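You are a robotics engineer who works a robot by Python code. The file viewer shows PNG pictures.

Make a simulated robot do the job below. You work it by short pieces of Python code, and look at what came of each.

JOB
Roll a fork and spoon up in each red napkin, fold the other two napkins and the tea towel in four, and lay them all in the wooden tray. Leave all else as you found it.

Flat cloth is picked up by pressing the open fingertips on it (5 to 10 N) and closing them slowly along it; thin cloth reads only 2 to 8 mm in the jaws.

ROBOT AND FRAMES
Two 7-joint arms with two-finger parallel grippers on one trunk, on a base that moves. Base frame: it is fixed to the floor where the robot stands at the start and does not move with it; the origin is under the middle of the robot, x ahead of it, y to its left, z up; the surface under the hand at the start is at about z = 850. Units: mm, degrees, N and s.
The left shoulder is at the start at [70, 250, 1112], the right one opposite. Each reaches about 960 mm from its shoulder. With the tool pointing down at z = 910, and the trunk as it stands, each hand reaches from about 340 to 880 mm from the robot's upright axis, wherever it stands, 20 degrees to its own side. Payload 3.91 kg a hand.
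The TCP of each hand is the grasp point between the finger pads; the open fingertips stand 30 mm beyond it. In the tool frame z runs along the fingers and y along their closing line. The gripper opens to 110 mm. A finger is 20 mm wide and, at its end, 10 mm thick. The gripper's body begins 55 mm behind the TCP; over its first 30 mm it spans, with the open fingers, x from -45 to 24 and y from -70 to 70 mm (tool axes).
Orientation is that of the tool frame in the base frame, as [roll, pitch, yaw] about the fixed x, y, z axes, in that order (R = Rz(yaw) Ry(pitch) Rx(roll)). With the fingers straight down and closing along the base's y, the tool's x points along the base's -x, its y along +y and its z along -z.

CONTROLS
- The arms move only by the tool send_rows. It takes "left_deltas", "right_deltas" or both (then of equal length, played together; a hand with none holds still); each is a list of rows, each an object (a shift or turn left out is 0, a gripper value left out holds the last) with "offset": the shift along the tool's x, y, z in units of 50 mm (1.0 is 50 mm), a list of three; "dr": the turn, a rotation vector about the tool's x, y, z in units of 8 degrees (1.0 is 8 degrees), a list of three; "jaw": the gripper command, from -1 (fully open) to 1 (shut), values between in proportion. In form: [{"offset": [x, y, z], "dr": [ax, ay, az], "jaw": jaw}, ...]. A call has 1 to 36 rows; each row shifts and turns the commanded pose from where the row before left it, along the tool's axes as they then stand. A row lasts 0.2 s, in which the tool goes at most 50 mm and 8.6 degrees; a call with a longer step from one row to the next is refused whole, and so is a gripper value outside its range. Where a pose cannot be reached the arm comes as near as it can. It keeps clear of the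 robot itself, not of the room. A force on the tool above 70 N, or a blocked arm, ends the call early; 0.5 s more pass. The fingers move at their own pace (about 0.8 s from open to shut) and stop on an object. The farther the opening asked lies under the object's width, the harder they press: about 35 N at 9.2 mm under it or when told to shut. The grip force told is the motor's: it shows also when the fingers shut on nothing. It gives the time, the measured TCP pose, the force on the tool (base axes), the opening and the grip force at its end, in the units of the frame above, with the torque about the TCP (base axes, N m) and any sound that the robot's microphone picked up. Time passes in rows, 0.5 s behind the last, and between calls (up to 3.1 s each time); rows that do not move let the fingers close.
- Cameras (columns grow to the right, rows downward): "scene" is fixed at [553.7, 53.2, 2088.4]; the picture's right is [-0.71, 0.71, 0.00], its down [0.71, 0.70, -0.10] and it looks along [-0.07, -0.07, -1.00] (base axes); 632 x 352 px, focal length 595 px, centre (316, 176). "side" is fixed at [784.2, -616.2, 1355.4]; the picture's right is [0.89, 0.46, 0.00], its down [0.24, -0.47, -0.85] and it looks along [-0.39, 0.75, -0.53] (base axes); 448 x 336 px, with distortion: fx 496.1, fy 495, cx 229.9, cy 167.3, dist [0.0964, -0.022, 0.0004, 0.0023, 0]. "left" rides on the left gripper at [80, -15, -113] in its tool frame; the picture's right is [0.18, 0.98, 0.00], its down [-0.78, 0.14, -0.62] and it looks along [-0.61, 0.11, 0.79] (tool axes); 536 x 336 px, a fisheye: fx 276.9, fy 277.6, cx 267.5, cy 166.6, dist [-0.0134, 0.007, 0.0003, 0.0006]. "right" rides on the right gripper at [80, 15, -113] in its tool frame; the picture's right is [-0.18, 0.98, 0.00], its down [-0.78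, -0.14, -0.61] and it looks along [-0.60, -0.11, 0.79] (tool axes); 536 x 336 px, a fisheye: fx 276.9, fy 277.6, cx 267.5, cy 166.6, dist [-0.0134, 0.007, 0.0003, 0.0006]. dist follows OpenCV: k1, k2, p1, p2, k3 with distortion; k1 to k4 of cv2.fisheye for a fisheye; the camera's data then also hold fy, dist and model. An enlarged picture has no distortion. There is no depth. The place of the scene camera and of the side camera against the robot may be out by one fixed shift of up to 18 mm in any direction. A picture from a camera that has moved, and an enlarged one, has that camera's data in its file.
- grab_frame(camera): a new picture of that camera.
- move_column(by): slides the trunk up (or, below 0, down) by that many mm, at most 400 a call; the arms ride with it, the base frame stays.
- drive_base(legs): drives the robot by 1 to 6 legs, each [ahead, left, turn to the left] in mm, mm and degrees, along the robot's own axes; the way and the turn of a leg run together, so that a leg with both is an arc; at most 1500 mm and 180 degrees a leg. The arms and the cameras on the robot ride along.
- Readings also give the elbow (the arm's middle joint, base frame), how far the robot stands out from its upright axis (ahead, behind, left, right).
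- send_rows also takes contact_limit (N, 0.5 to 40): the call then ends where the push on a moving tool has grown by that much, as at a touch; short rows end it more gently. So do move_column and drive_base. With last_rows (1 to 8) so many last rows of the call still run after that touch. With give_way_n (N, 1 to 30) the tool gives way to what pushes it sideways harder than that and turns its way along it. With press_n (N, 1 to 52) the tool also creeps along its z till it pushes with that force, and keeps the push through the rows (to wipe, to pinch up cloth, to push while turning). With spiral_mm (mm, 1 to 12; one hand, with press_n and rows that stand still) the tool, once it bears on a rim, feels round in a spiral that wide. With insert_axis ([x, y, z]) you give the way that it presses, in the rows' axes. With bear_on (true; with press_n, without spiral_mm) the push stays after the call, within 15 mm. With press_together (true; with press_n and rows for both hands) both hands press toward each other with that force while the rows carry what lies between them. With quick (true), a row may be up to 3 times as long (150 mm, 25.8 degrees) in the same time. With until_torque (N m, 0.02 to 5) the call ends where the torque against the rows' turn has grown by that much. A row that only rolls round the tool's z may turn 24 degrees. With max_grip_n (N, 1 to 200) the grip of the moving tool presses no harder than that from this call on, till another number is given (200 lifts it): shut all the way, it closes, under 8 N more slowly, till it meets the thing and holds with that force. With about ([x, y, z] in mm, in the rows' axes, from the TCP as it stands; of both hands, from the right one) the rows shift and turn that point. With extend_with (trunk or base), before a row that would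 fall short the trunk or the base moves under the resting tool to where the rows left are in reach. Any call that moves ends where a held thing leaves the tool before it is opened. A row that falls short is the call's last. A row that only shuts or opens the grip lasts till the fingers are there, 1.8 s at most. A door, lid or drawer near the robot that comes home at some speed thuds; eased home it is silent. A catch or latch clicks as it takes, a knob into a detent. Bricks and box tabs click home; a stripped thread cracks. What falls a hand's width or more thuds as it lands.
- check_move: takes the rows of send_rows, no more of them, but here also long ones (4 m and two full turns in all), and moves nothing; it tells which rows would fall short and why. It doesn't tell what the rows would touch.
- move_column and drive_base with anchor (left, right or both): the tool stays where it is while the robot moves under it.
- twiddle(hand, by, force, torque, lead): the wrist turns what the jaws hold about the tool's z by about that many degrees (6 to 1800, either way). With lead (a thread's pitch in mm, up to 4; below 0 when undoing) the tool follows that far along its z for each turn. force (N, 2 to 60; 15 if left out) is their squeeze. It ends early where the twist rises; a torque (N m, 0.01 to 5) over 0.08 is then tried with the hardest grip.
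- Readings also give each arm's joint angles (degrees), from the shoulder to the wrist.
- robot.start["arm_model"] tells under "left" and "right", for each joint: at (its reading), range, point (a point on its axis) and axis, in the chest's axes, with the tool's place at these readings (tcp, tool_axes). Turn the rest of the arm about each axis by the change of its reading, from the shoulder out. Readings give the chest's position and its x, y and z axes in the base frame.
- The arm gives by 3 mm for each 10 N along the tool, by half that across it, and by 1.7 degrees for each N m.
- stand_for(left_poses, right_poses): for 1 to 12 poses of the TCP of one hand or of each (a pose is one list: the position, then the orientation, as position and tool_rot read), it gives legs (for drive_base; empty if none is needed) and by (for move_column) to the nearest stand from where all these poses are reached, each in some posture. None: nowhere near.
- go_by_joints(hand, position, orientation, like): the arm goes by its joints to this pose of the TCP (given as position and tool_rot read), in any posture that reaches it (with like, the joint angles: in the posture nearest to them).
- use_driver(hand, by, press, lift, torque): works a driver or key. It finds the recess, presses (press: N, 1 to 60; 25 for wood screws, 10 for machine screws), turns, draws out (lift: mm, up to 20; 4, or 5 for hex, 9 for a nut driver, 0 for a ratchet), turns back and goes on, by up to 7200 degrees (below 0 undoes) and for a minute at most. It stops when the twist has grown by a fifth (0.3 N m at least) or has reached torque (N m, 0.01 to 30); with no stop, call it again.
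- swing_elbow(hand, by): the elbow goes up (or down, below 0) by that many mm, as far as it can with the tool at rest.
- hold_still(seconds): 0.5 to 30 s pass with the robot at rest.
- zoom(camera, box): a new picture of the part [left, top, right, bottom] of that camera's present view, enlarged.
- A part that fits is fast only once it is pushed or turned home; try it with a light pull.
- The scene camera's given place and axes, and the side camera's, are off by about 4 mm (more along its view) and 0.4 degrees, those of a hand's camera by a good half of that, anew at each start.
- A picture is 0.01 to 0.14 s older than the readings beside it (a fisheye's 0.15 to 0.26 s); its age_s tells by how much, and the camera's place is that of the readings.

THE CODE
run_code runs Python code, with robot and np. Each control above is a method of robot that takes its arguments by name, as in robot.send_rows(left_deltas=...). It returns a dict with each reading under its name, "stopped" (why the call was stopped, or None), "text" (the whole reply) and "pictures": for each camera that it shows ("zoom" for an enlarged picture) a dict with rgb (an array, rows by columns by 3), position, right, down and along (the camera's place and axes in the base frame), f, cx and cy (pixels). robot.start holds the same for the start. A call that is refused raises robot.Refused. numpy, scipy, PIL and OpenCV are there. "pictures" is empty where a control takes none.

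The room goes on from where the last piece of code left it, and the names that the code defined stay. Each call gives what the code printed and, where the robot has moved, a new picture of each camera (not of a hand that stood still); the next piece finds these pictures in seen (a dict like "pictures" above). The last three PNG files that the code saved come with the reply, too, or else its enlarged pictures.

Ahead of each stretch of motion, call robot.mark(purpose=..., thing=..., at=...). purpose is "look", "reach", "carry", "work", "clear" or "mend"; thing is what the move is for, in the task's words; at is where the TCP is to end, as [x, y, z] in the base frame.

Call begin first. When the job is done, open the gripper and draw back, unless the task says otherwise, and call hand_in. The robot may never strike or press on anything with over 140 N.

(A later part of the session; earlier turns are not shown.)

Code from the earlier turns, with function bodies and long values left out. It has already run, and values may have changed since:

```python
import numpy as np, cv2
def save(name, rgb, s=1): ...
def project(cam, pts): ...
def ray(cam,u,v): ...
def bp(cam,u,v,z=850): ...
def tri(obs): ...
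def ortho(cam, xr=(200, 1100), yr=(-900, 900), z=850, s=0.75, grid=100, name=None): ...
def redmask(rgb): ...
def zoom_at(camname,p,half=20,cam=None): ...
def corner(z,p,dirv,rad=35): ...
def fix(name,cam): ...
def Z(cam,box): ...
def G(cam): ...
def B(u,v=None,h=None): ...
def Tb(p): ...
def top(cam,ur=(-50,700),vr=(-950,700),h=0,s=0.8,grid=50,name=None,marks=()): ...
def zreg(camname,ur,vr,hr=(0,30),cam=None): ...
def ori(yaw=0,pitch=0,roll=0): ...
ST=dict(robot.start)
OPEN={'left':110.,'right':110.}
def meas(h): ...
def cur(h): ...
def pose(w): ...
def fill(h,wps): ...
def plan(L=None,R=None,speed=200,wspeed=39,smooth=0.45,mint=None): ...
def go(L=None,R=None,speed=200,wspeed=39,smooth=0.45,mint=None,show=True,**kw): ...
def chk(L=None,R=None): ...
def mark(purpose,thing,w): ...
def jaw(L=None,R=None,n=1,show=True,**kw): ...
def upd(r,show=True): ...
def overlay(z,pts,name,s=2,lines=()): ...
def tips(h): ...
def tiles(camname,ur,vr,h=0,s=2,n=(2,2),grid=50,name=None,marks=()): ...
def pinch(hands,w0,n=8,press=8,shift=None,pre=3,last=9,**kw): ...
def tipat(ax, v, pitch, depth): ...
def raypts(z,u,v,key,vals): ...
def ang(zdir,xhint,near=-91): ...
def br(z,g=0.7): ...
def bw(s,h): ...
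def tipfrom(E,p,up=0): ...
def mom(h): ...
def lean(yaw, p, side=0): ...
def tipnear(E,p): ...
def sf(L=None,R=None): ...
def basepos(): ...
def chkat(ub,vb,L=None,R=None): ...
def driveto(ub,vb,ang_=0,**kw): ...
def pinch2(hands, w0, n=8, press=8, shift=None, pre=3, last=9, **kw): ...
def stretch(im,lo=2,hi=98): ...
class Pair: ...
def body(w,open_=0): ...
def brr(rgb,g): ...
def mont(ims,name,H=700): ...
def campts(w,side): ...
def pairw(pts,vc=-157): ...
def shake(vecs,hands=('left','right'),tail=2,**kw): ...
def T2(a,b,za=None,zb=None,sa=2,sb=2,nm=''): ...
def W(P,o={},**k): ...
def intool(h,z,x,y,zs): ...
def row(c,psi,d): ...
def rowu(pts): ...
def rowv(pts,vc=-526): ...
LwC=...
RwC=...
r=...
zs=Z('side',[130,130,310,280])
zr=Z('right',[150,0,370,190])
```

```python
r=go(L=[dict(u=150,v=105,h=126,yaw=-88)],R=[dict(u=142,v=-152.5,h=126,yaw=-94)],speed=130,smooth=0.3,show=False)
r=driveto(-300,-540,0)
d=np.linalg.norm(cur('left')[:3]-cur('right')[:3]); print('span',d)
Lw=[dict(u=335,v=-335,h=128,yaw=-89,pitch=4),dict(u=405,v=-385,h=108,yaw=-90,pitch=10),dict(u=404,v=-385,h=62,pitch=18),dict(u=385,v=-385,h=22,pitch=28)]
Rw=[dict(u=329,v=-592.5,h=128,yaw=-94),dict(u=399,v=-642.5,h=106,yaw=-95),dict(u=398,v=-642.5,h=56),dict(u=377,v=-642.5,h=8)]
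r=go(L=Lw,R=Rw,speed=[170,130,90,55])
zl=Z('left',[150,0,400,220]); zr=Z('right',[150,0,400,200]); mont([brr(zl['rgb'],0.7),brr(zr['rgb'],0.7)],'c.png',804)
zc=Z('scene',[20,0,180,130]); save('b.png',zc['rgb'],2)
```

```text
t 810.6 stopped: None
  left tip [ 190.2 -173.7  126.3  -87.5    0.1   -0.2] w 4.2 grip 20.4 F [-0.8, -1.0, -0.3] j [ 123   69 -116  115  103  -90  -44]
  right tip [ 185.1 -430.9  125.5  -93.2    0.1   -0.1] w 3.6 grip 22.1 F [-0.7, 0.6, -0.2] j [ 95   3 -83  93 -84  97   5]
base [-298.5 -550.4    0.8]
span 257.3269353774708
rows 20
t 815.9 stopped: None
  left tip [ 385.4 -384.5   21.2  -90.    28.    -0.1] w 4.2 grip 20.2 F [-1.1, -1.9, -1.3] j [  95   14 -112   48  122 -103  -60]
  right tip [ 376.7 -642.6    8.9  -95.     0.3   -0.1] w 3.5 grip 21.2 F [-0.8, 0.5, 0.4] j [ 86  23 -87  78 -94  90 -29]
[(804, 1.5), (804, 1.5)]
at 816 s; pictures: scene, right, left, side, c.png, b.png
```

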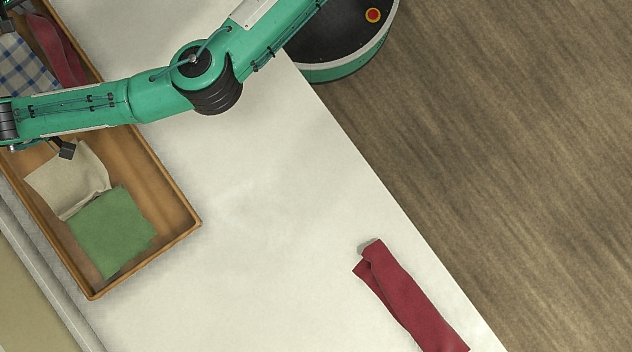

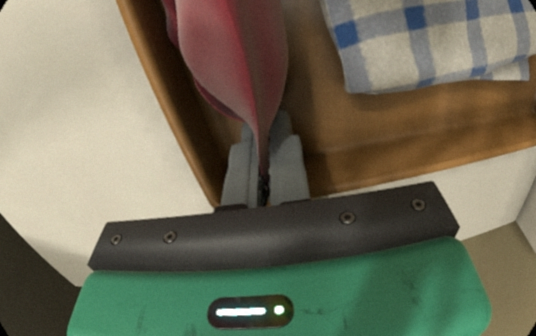

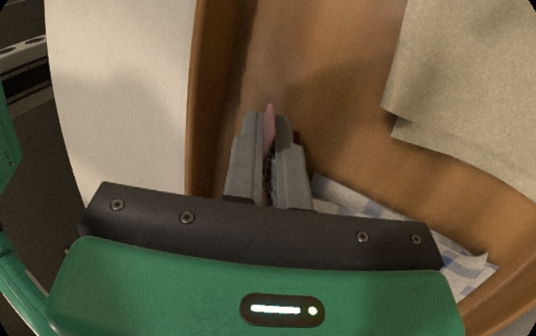

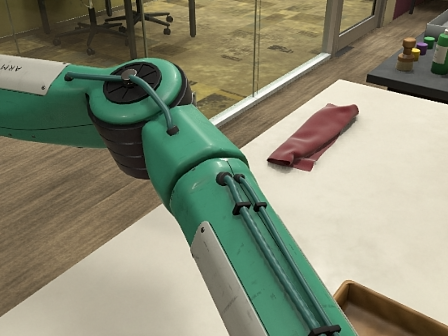

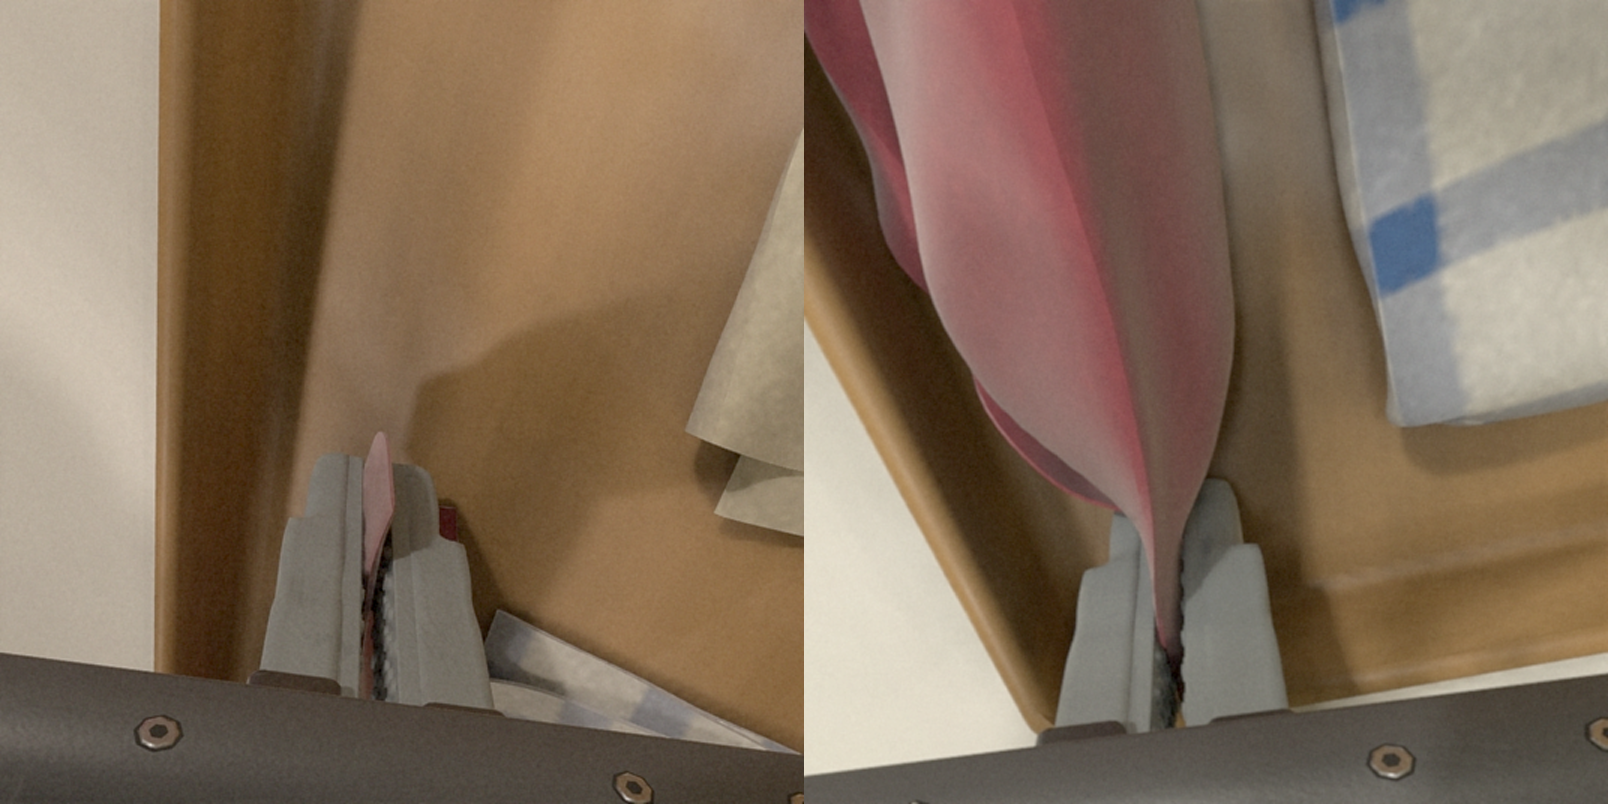

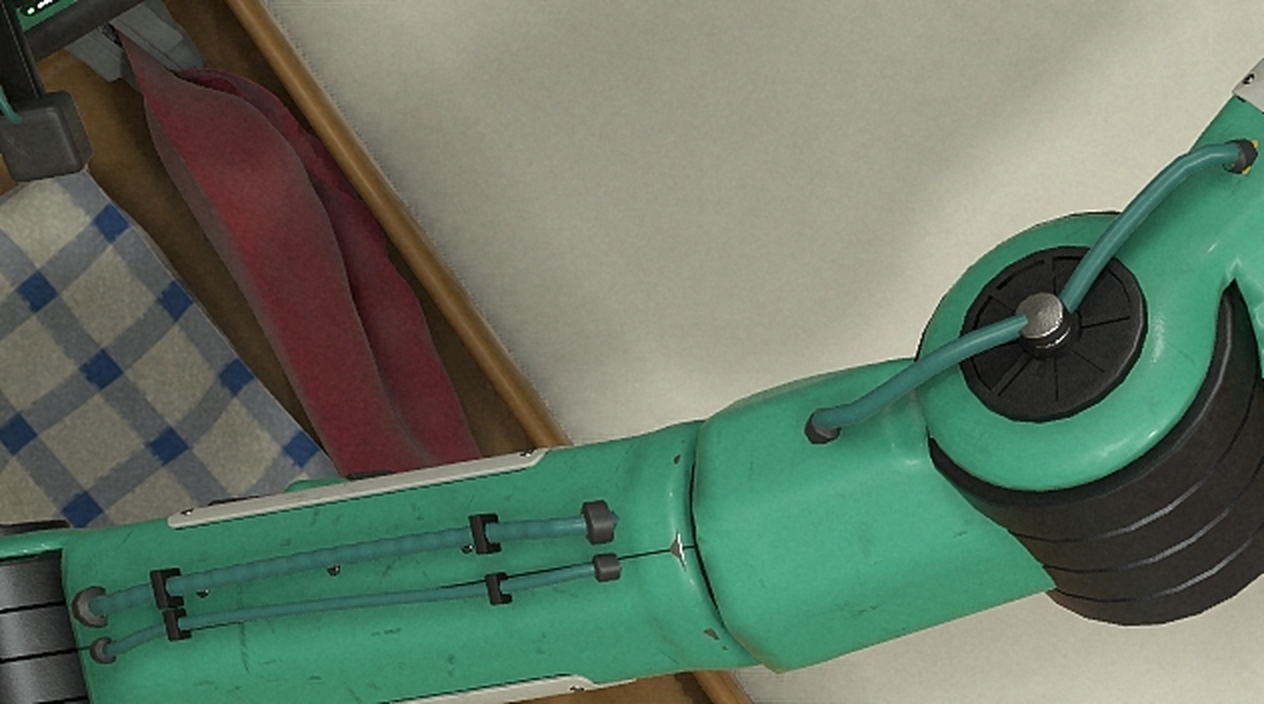

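```python
r=go(L=[dict(u=381,v=-388,h=17,pitch=26)],R=[dict(u=374,v=-641,h=7)],speed=30,smooth=0.2,show=False)
mark('clear','first roll',(390,-370,120,-90,10,0))
r=jaw(L=30,R=36,n=4,show=False)
r=go(L=[dict(u=408,v=-384,h=72,pitch=22),dict(u=385,v=-330,h=150,pitch=0,w=40)],R=[dict(u=375,v=-643,h=70),dict(u=360,v=-630,h=150,yaw=-90,w=45)],speed=[90,150],smooth=0.3)
zl=Z('left',[170,0,400,220]); zr=Z('right',[170,0,400,200]); mont([brr(zl['rgb'],0.7),brr(zr['rgb'],0.7)],'c.png',804)
zc=Z('scene',[20,0,180,130]); save('b.png',brr(zc['rgb'],0.8),2)
```

```text
rows 9
t 835.0 stopped: None
  left tip [ 384.3 -329.7  149.3  -90.1    0.    -0.1] w 39.6 grip 0.2 F [-0.8, -0.6, 0.1] j [ 113   33 -111   79  111  -86  -49]
  right tip [ 360.1 -629.8  150.1  -90.2    0.2    0. ] w 45.2 grip 0.2 F [-1.0, -0.1, 0.3] j [ 96  22 -82  79 -87 101 -31]
[(804, 1.5), (804, 1.5)]
at 835 s; pictures: scene, right, left, side, c.png, b.png
```

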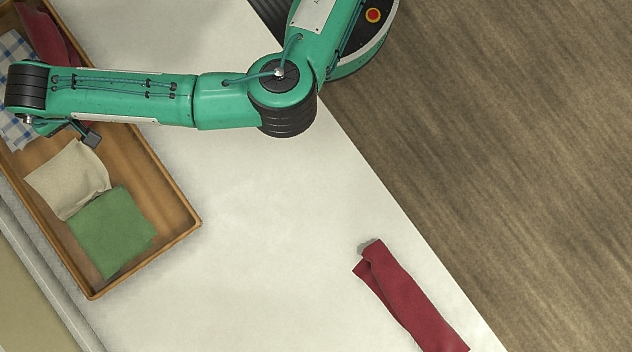

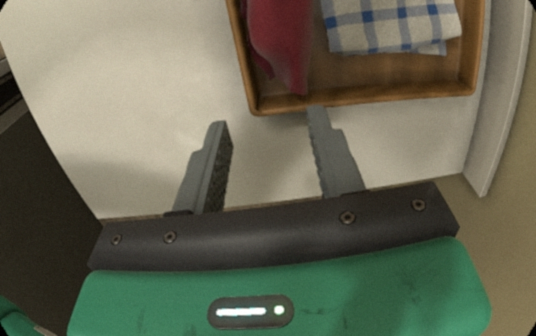

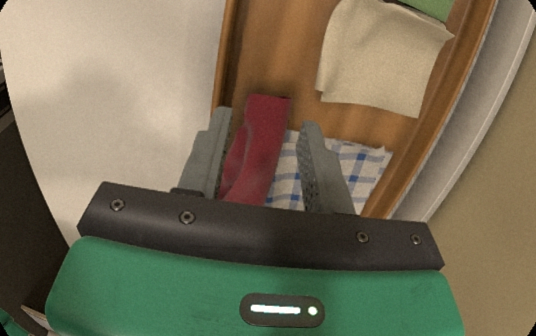

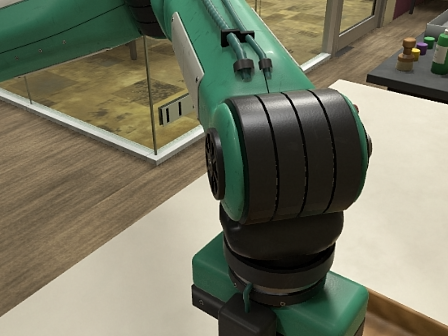

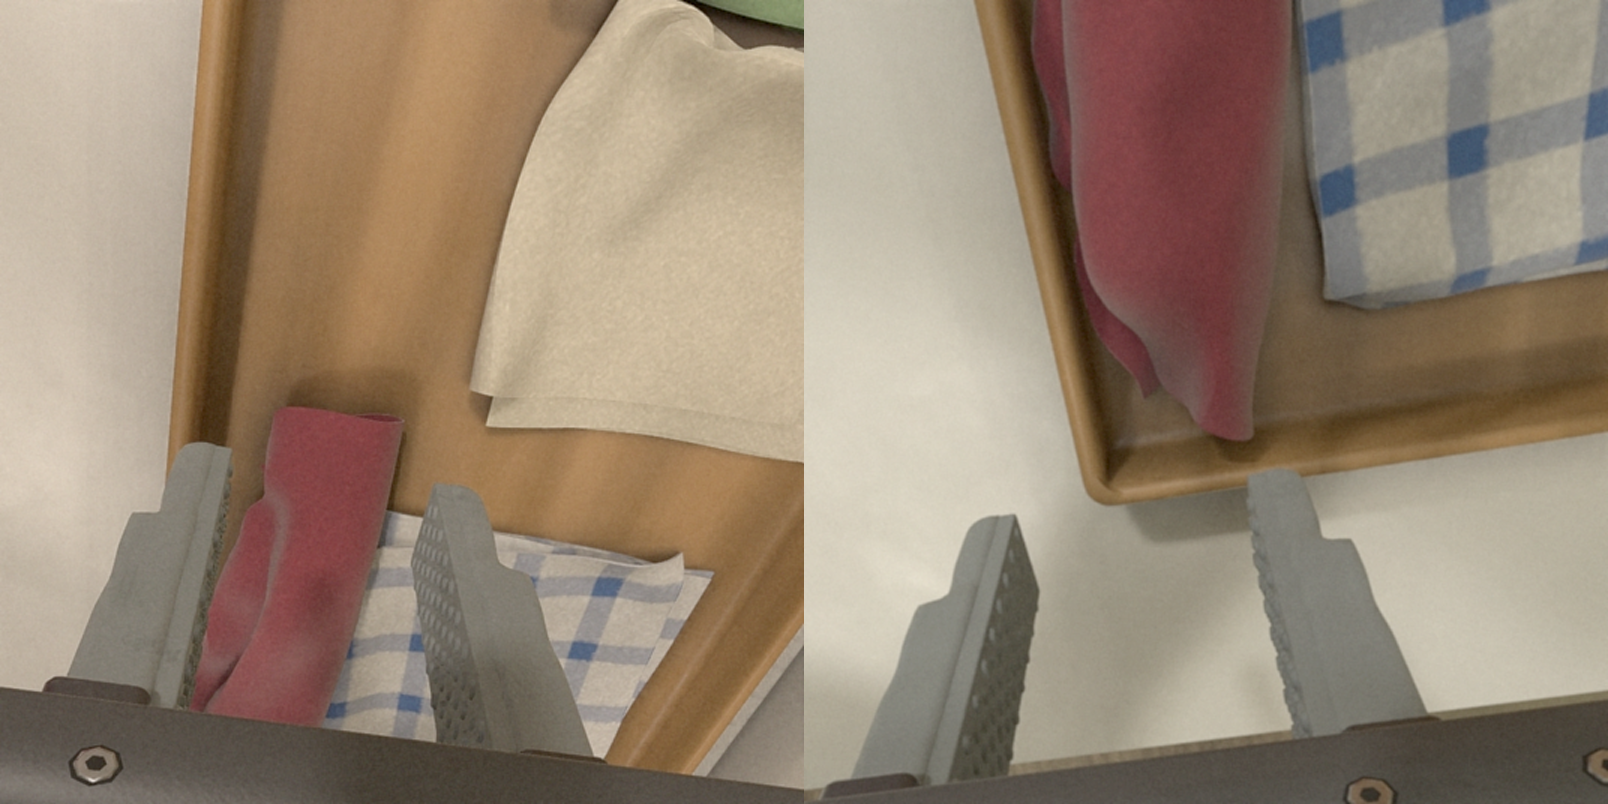

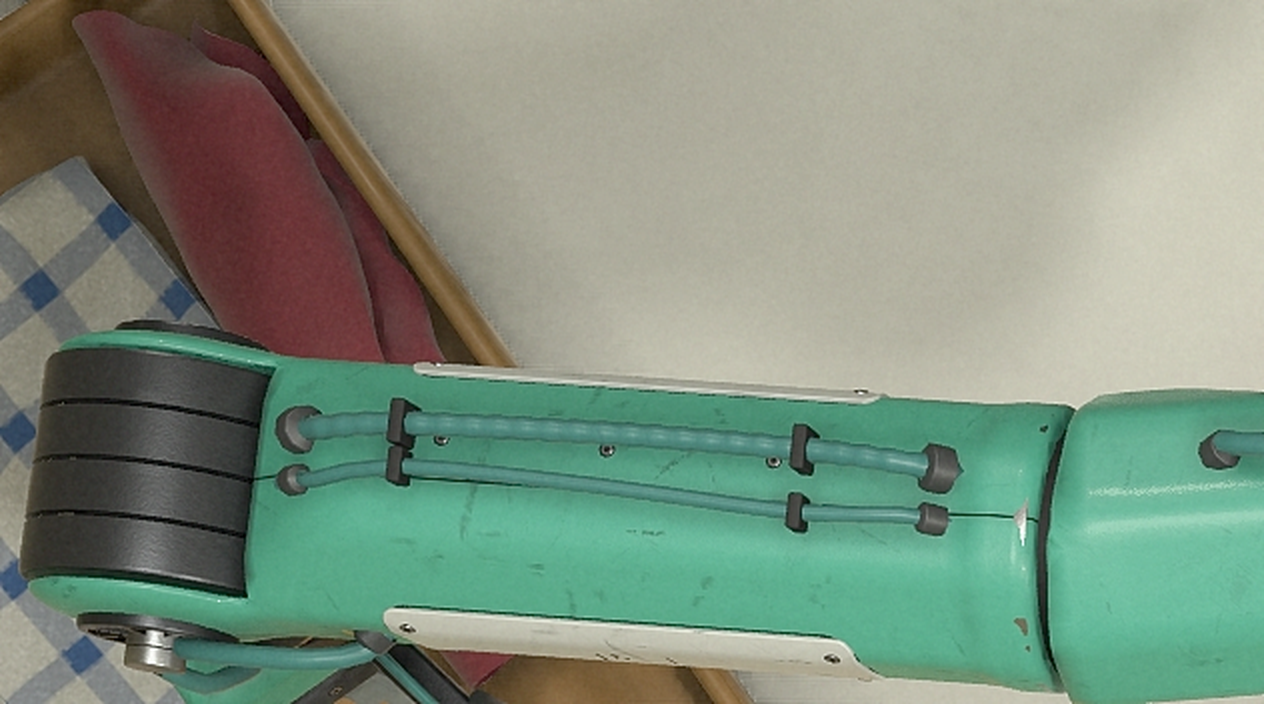

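```python
def test(ub,vb,pr=28):
    Lw=[dict(u=200,v=vb+300,h=125,yaw=-90,pitch=0,roll=0),dict(u=98,v=461,h=60),dict(h=0),dict(h=120),dict(u=300,v=50,h=125),dict(u=408,v=-95,h=106),dict(u=385,v=-95,h=8)]
    Rw=[dict(u=200,v=vb+50,h=125,yaw=-90,pitch=0,roll=0),dict(u=105,v=205,h=60),dict(h=0),dict(h=120),dict(u=300,v=-208,h=125),dict(u=410,v=-353,h=106,pitch=10),dict(u=390,v=-353,h=20,pitch=pr)]
    print(ub,vb); return chkat(ub,vb,L=Lw,R=Rw)
for ub,vb in[(-330,0),(-330,40),(-315,20),(-345,-30)]: test(ub,vb)
```

```text
-330 0
every row is in reach
-330 40
left hand would fall short: row 6 (row 6: joint 2 at its end (1 is at the shoulder); short by 5.0 mm and 0.0 degrees; no clear posture reaches the last pose from here; it does with the base 100.0 mm ahead and 0.0 to the left and the trunk moved by 150.0; with extend_with the robot looks for a place from which the rows are in reach)
-315 20
every row is in reach
-345 -30
every row is in reach
at 835 s; pictures: scene, side
```

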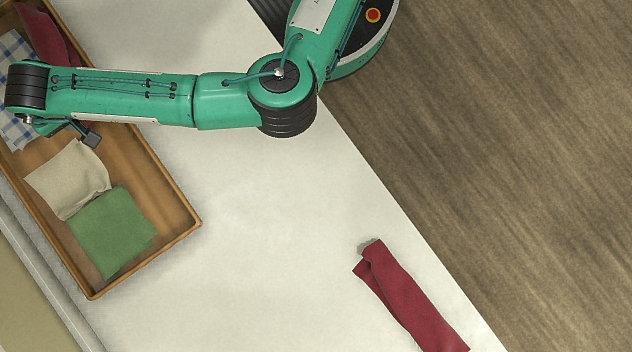

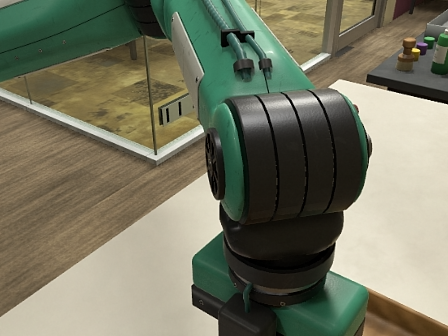

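```python
mark('reach','second roll (both ends)',(98,461,0,-90,0,0))
r=driveto(-330,-10,0)
Lw=[dict(u=190,v=390,h=130,w=65),dict(u=100,v=460,h=65,yaw=-90,pitch=0,roll=0,w=95)]
Rw=[dict(u=195,v=125,h=130,w=70),dict(u=112,v=205,h=65,yaw=-90,pitch=0,roll=0,w=100)]
r=chk(L=Lw,R=Rw)
if 'every row' in r['text']:
    r=go(L=Lw,R=Rw,speed=180)
    zl=Z('left',[150,0,390,200]); zr=Z('right',[150,0,390,200]); mont([brr(zl['rgb'],0.7),brr(zr['rgb'],0.7)],'c.png',804)
    a=top(zl,(30,180),(370,520),12,4,10); b=top(zr,(30,180),(150,300),12,4,10); mont([brr(a,0.7),brr(b,0.7)],'a.png',600)
    tiles('scene',(320,640),(-700,-40),8,2,(1,3),20,'b.png')
```

```text
t 838.5 stopped: None
  left tip [361.6 204.7 149.3 -90.8   0.   -0.2] w 39.6 grip 0.1 F [-1.0, -0.4, 0.2] j [ 113   33 -111   79  111  -86  -49]
  right tip [333.9 -94.7 150.1 -91.    0.1  -0.1] w 45.2 grip 0.0 F [-0.8, -0.1, 0.5] j [ 96  22 -82  79 -87 101 -31]
base [-324.5  -10.8   -0.4]
every row is in reach
rows 14
t 841.8 stopped: None
  left tip [100.8 459.7  64.7 -89.9  -0.   -0.2] w 93.9 grip 0.1 F [-0.7, -0.2, 0.1] j [ 121   89 -117  121   93  -93  -58]
  right tip [111.8 205.4  65.4 -90.1   0.   -0.2] w 98.3 grip 0.1 F [-0.8, -0.1, 0.6] j [ 91 -11 -87  86 -89  93   7]
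[(804, 1.5), (804, 1.5)]
[(600, 1.0), (600, 1.0)]
at 842 s; pictures: scene, right, left, side, c.png, a.png, b.png
```

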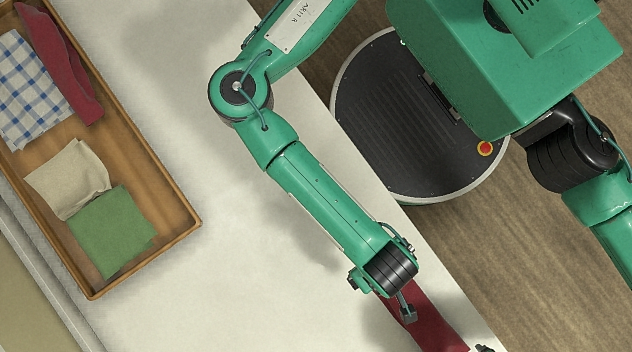

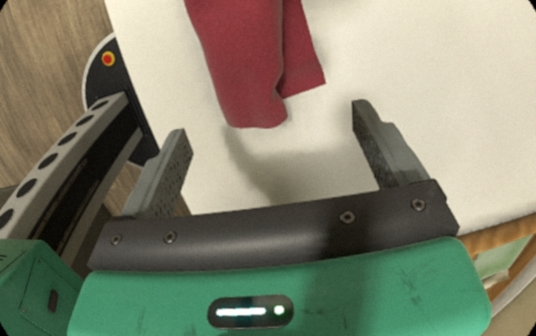

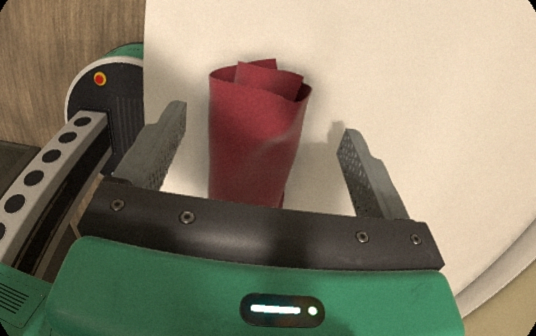

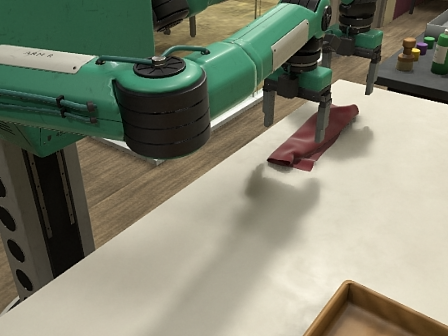

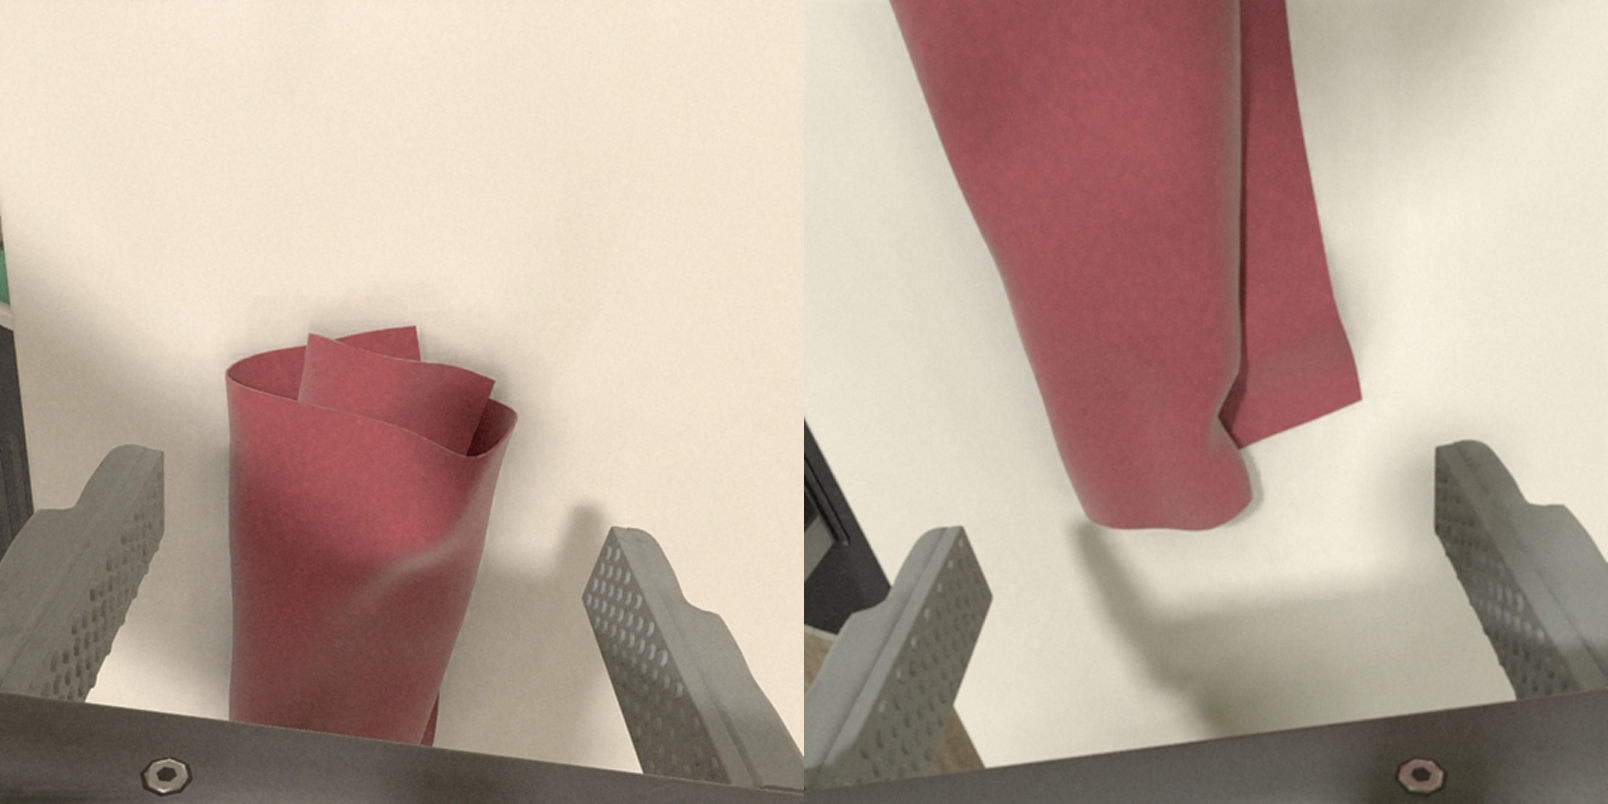

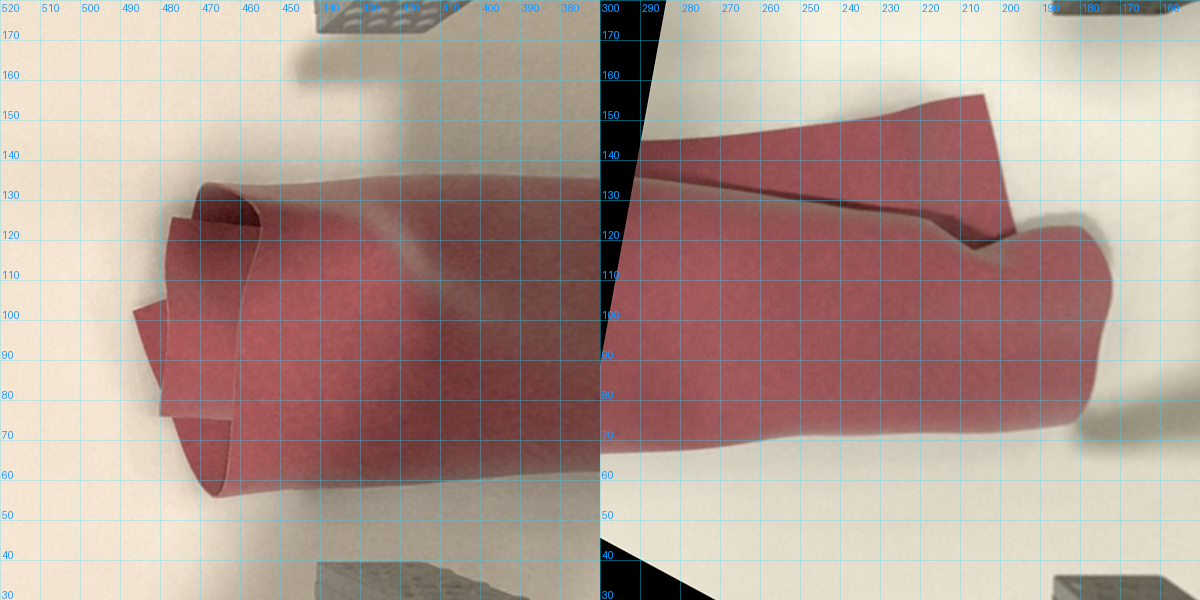

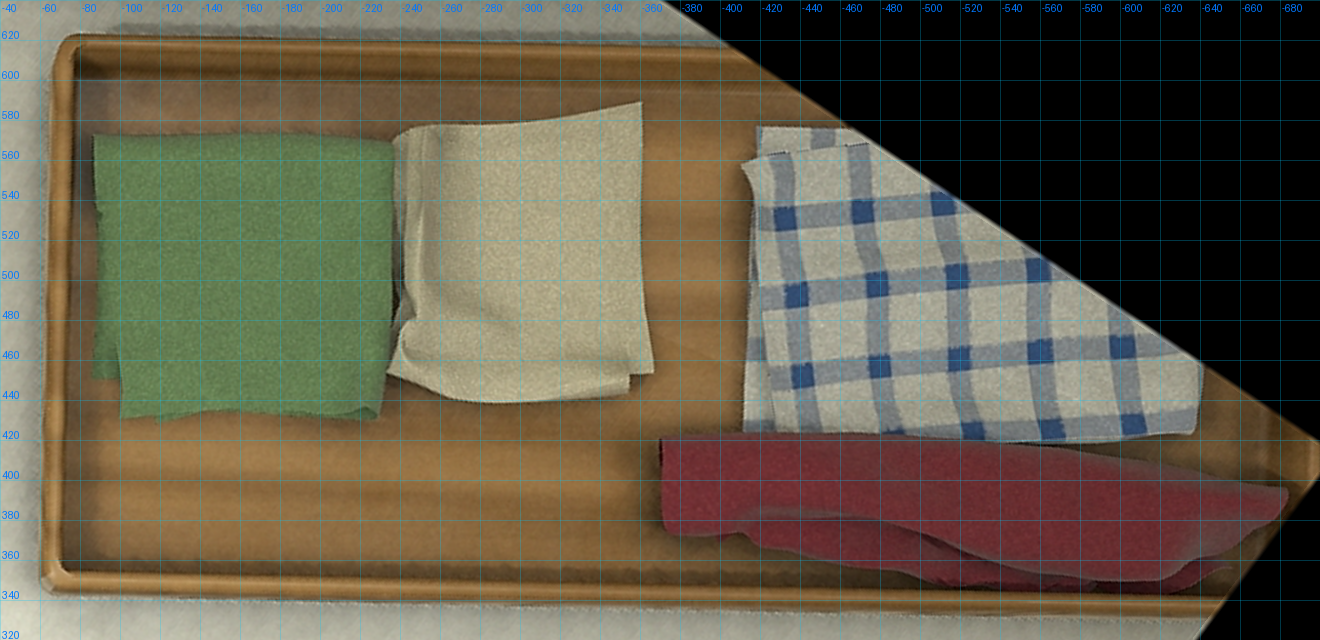

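```python
r=go(L=[dict(u=96,v=459,h=3,w=92)],R=[dict(u=113,v=206,h=3,w=98)],speed=80,smooth=0.25,show=False)
r=pinch(['left','right'],{'left':92,'right':98},n=7,press=5,shift={'right':(-12,0)},pre=2,last=12,max_grip_n=25)
if min(ST['left_gripper_width'],ST['right_gripper_width'])>1.5 and max(ST['left_gripper_width'],ST['right_gripper_width'])<13:
    mark('carry','second roll (to the tray)',(386,-95,8,-90,0,0))
    a,b=cur('left'),cur('right')
    r=go(L=[dict(v=a[1]+1.5,h=20),dict(u=a[0]+8,v=a[1]-6,h=60)],R=[dict(v=b[1]-1.5,h=20),dict(u=b[0]+8,v=b[1]-9.5,h=60)],speed=70,smooth=0.3)
zs=Z('side',[250,60,390,190]); save('b.png',brr(zs['rgb'],0.7),2)
zl=Z('left',[150,0,390,200]); zr=Z('right',[150,0,390,200]); mont([brr(zl['rgb'],0.7),brr(zr['rgb'],0.7)],'c.png',804)
```

```text
t 848.2 stopped: None
  left tip [ 95.9 458.8  -1.6 -89.9  -0.1   0. ] w 12.3 grip 19.5 F [-1.8, 0.1, 3.9] j [ 114   90 -120  122   86  -84  -57]
  right tip [100.8 205.5  -0.9 -90.1  -0.1   0.2] w 4.5 grip 22.2 F [-0.6, -0.2, 5.4] j [ 86 -11 -92  87 -94  88   8]
rows 7
t 850.1 stopped: None
  left tip [103.3 452.6  58.3 -89.9  -0.   -0.2] w 10.1 grip 19.0 F [-1.0, -1.2, -0.3] j [ 117   88 -113  121   92  -92  -57]
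  right tip [109.3 195.8  57.9 -90.2  -0.    0.1] w 4.5 grip 22.2 F [-0.6, 0.6, -0.3] j [ 91 -10 -88  88 -89  92   8]
[(804, 1.5), (804, 1.5)]
at 850 s; pictures: scene, right, left, side, b.png, c.png
```

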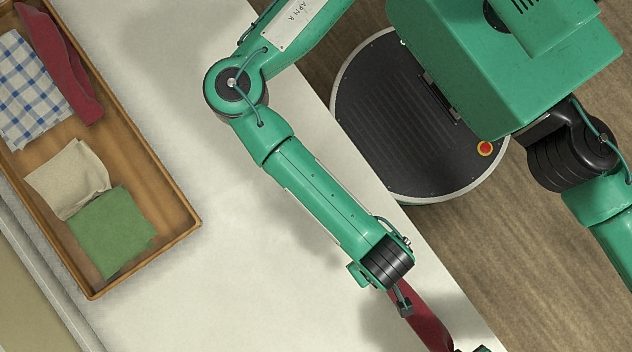

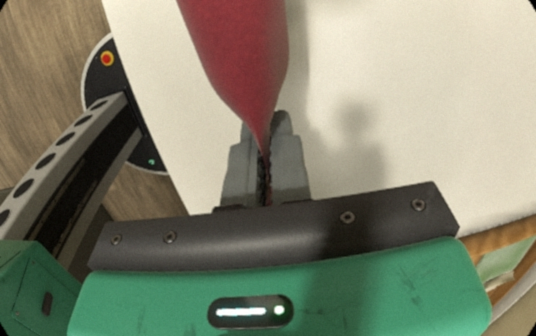

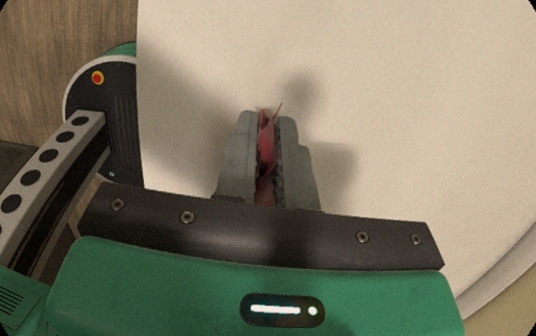

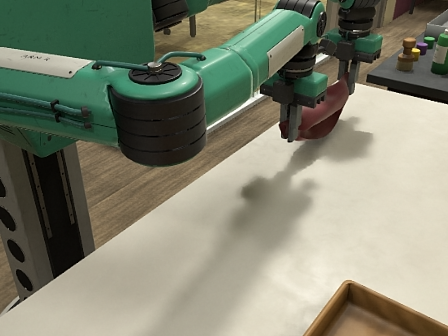

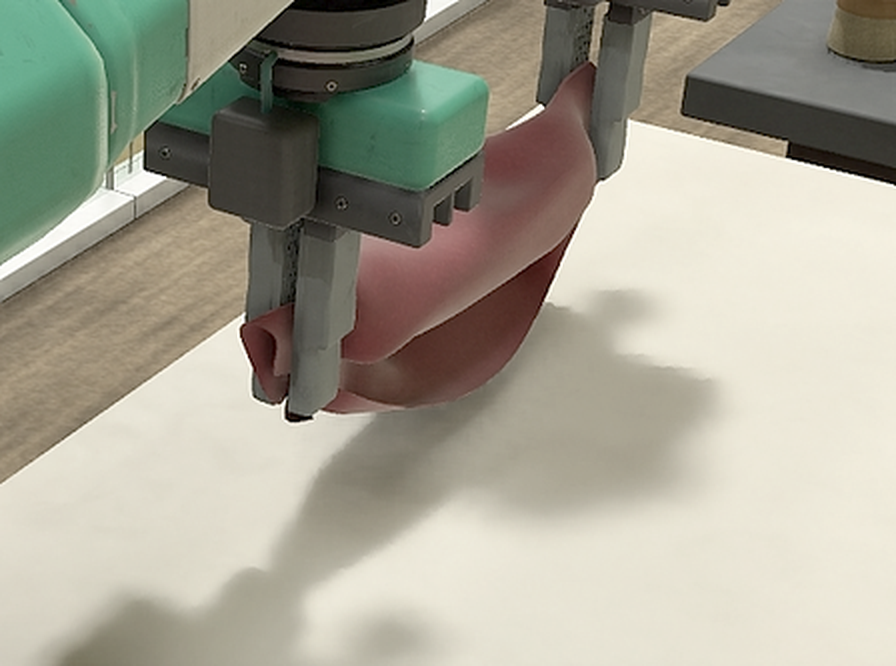

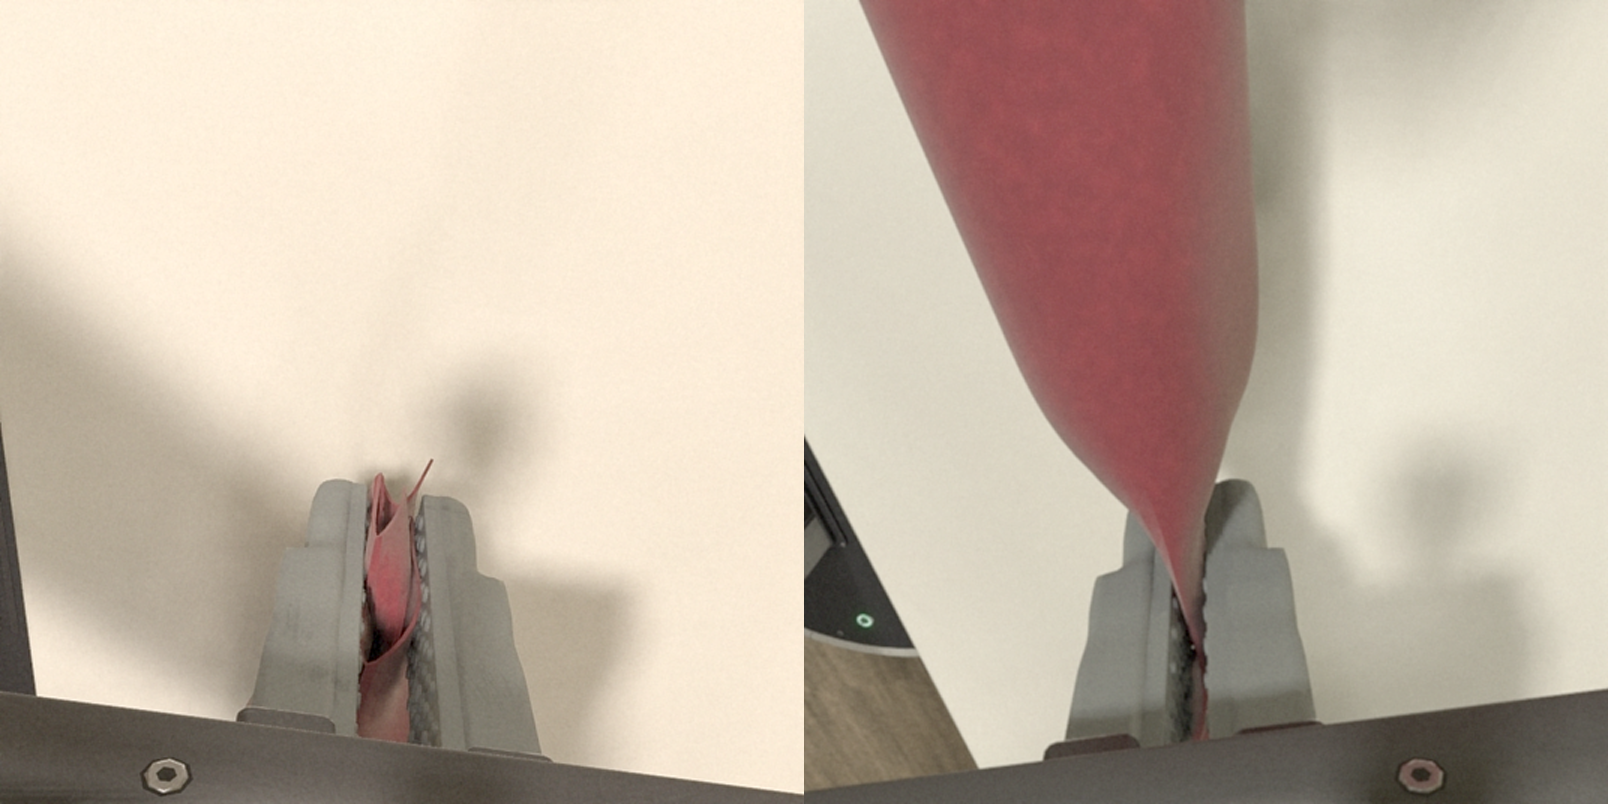

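```python
d=256.8
Lw=[dict(u=135,v=400,h=122),dict(u=320,v=10,h=128),dict(u=408,v=-96,h=106),dict(u=405,v=-96,h=58),dict(u=384,v=-96,h=9)]
Rw=[dict(u=141,v=400-d,h=122),dict(u=325,v=10-d,h=128,pitch=3),dict(u=412,v=-96-d,h=107,pitch=9),dict(u=409,v=-96-d,h=62,pitch=17),dict(u=386,v=-96-d,h=19,pitch=26)]
r=chk(L=Lw,R=Rw)
if 'every row' in r['text']:
    r=go(L=Lw,R=Rw,speed=[120,190,140,90,55])
    zl=Z('left',[150,0,400,220]); zr=Z('right',[150,0,400,200]); mont([brr(zl['rgb'],0.7),brr(zr['rgb'],0.7)],'c.png',804)
    zc=Z('scene',[70,90,220,250]); save('b.png',brr(zc['rgb'],0.8),2)
```

```text
every row is in reach
rows 30
t 857.2 stopped: None
  left tip [383.8 -98.4   8.9 -89.8  -0.1   0.2] w 10.1 grip 19.5 F [-0.5, -1.0, 3.3] j [  96   -5 -108   50  106  -80  -37]
  right tip [ 388.2 -351.5   19.5  -90.    26.1    0.1] w 4.5 grip 21.4 F [-1.3, -0.2, 0.7] j [ 86  24 -88  37 -87 113 -76]
[(804, 1.5), (804, 1.5)]
at 857 s; pictures: scene, right, left, side, c.png, b.png
```

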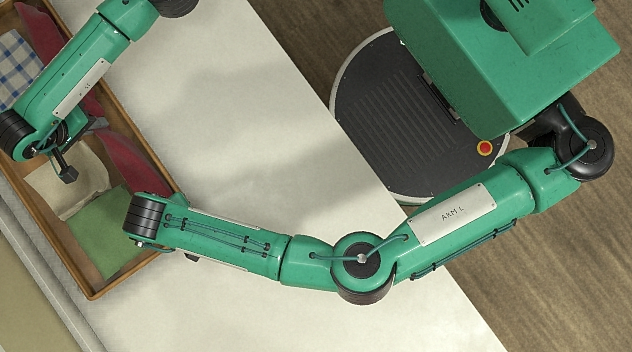

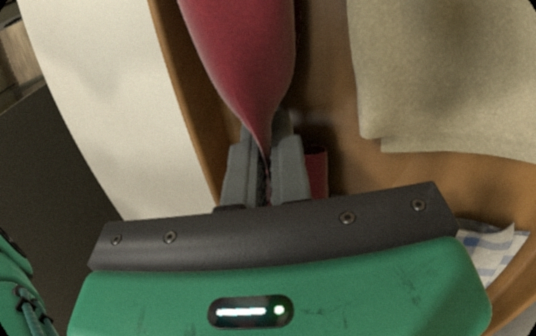

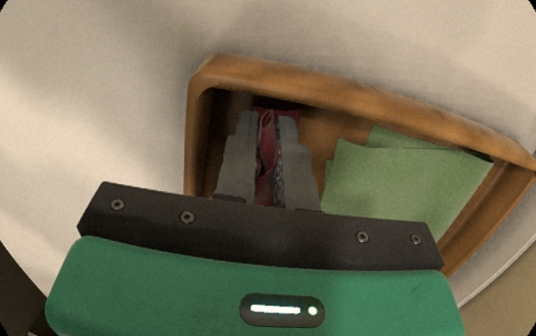

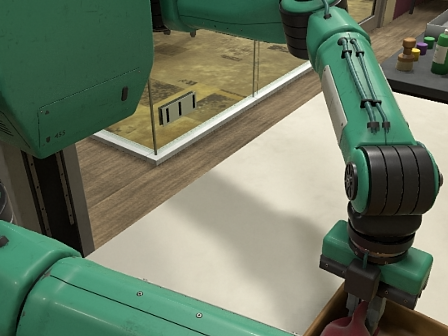

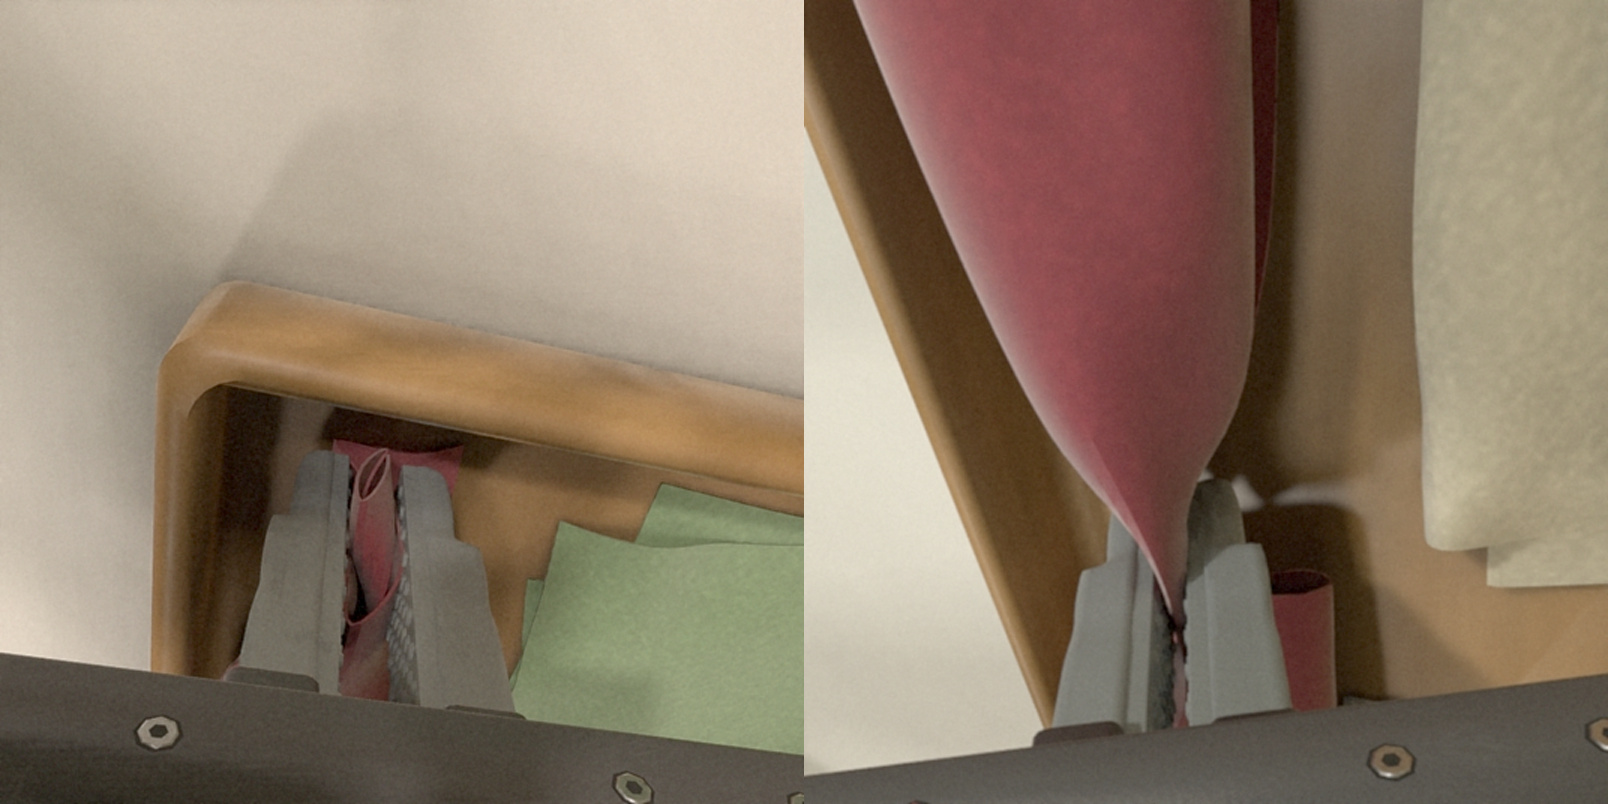

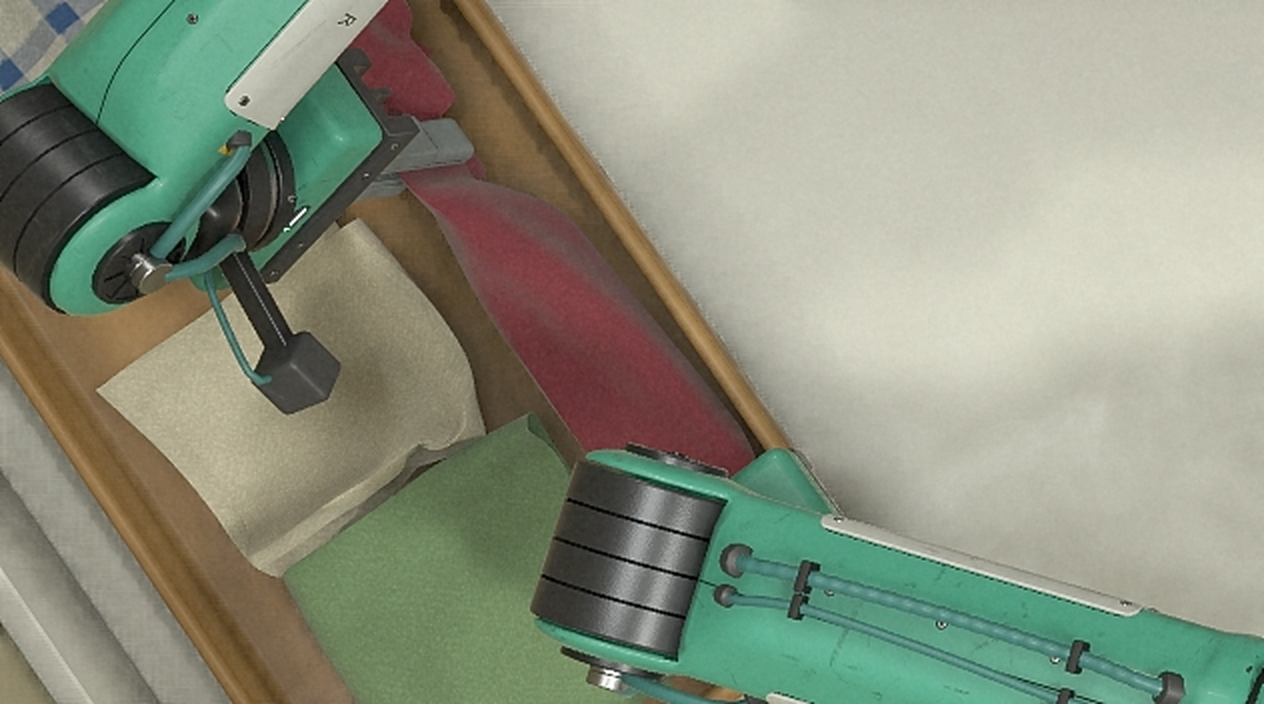

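```python
r=go(L=[dict(u=384,v=-99,h=11)],R=[dict(u=385,v=-349,h=18,pitch=25)],speed=30,smooth=0.2,show=False)
mark('clear','second roll',(330,-30,170,-90,0,0))
OPEN['left']=10.; OPEN['right']=4.
r=jaw(L=34,R=28,n=4,show=True)
r=go(L=[dict(u=384,v=-99,h=80),dict(u=350,v=-40,h=175,w=45)],R=[dict(u=412,v=-349,h=78,pitch=21),dict(u=360,v=-330,h=175,pitch=0,w=45)],speed=[90,150],smooth=0.3)
zl=Z('left',[170,0,420,220]); zr=Z('right',[170,0,420,200]); mont([brr(zl['rgb'],0.7),brr(zr['rgb'],0.7)],'c.png',804)
zc=Z('scene',[70,90,220,250]); save('b.png',brr(zc['rgb'],0.8),2)
```

```text
t 878.9 stopped: None
  left tip [382.9 -96.9   8.7 -89.9  -0.2   0.2] w 34.3 grip 0.0 F [-1.0, -0.2, 0.4] j [  96   -5 -108   50  106  -80  -37]
  right tip [ 384.6 -348.3   18.2  -89.7   25.     0.3] w 27.9 grip 0.2 F [-1.3, 0.2, 1.1] j [ 86  26 -87  41 -86 112 -74]
rows 10
t 882.3 stopped: None
  left tip [350.2 -39.9 175.2 -89.8   0.1  -0.1] w 44.3 grip 0.0 F [-1.1, -0.3, 0.2] j [ 110    6 -102   64  112  -90  -34]
  right tip [ 360.8 -329.1  174.2  -89.8   -0.1    0.2] w 44.1 grip 0.0 F [-0.8, -0.2, 0.4] j [100  42 -85  76 -86 102 -56]
[(804, 1.5), (804, 1.5)]
at 882 s; pictures: scene, right, left, side, c.png, b.png
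```

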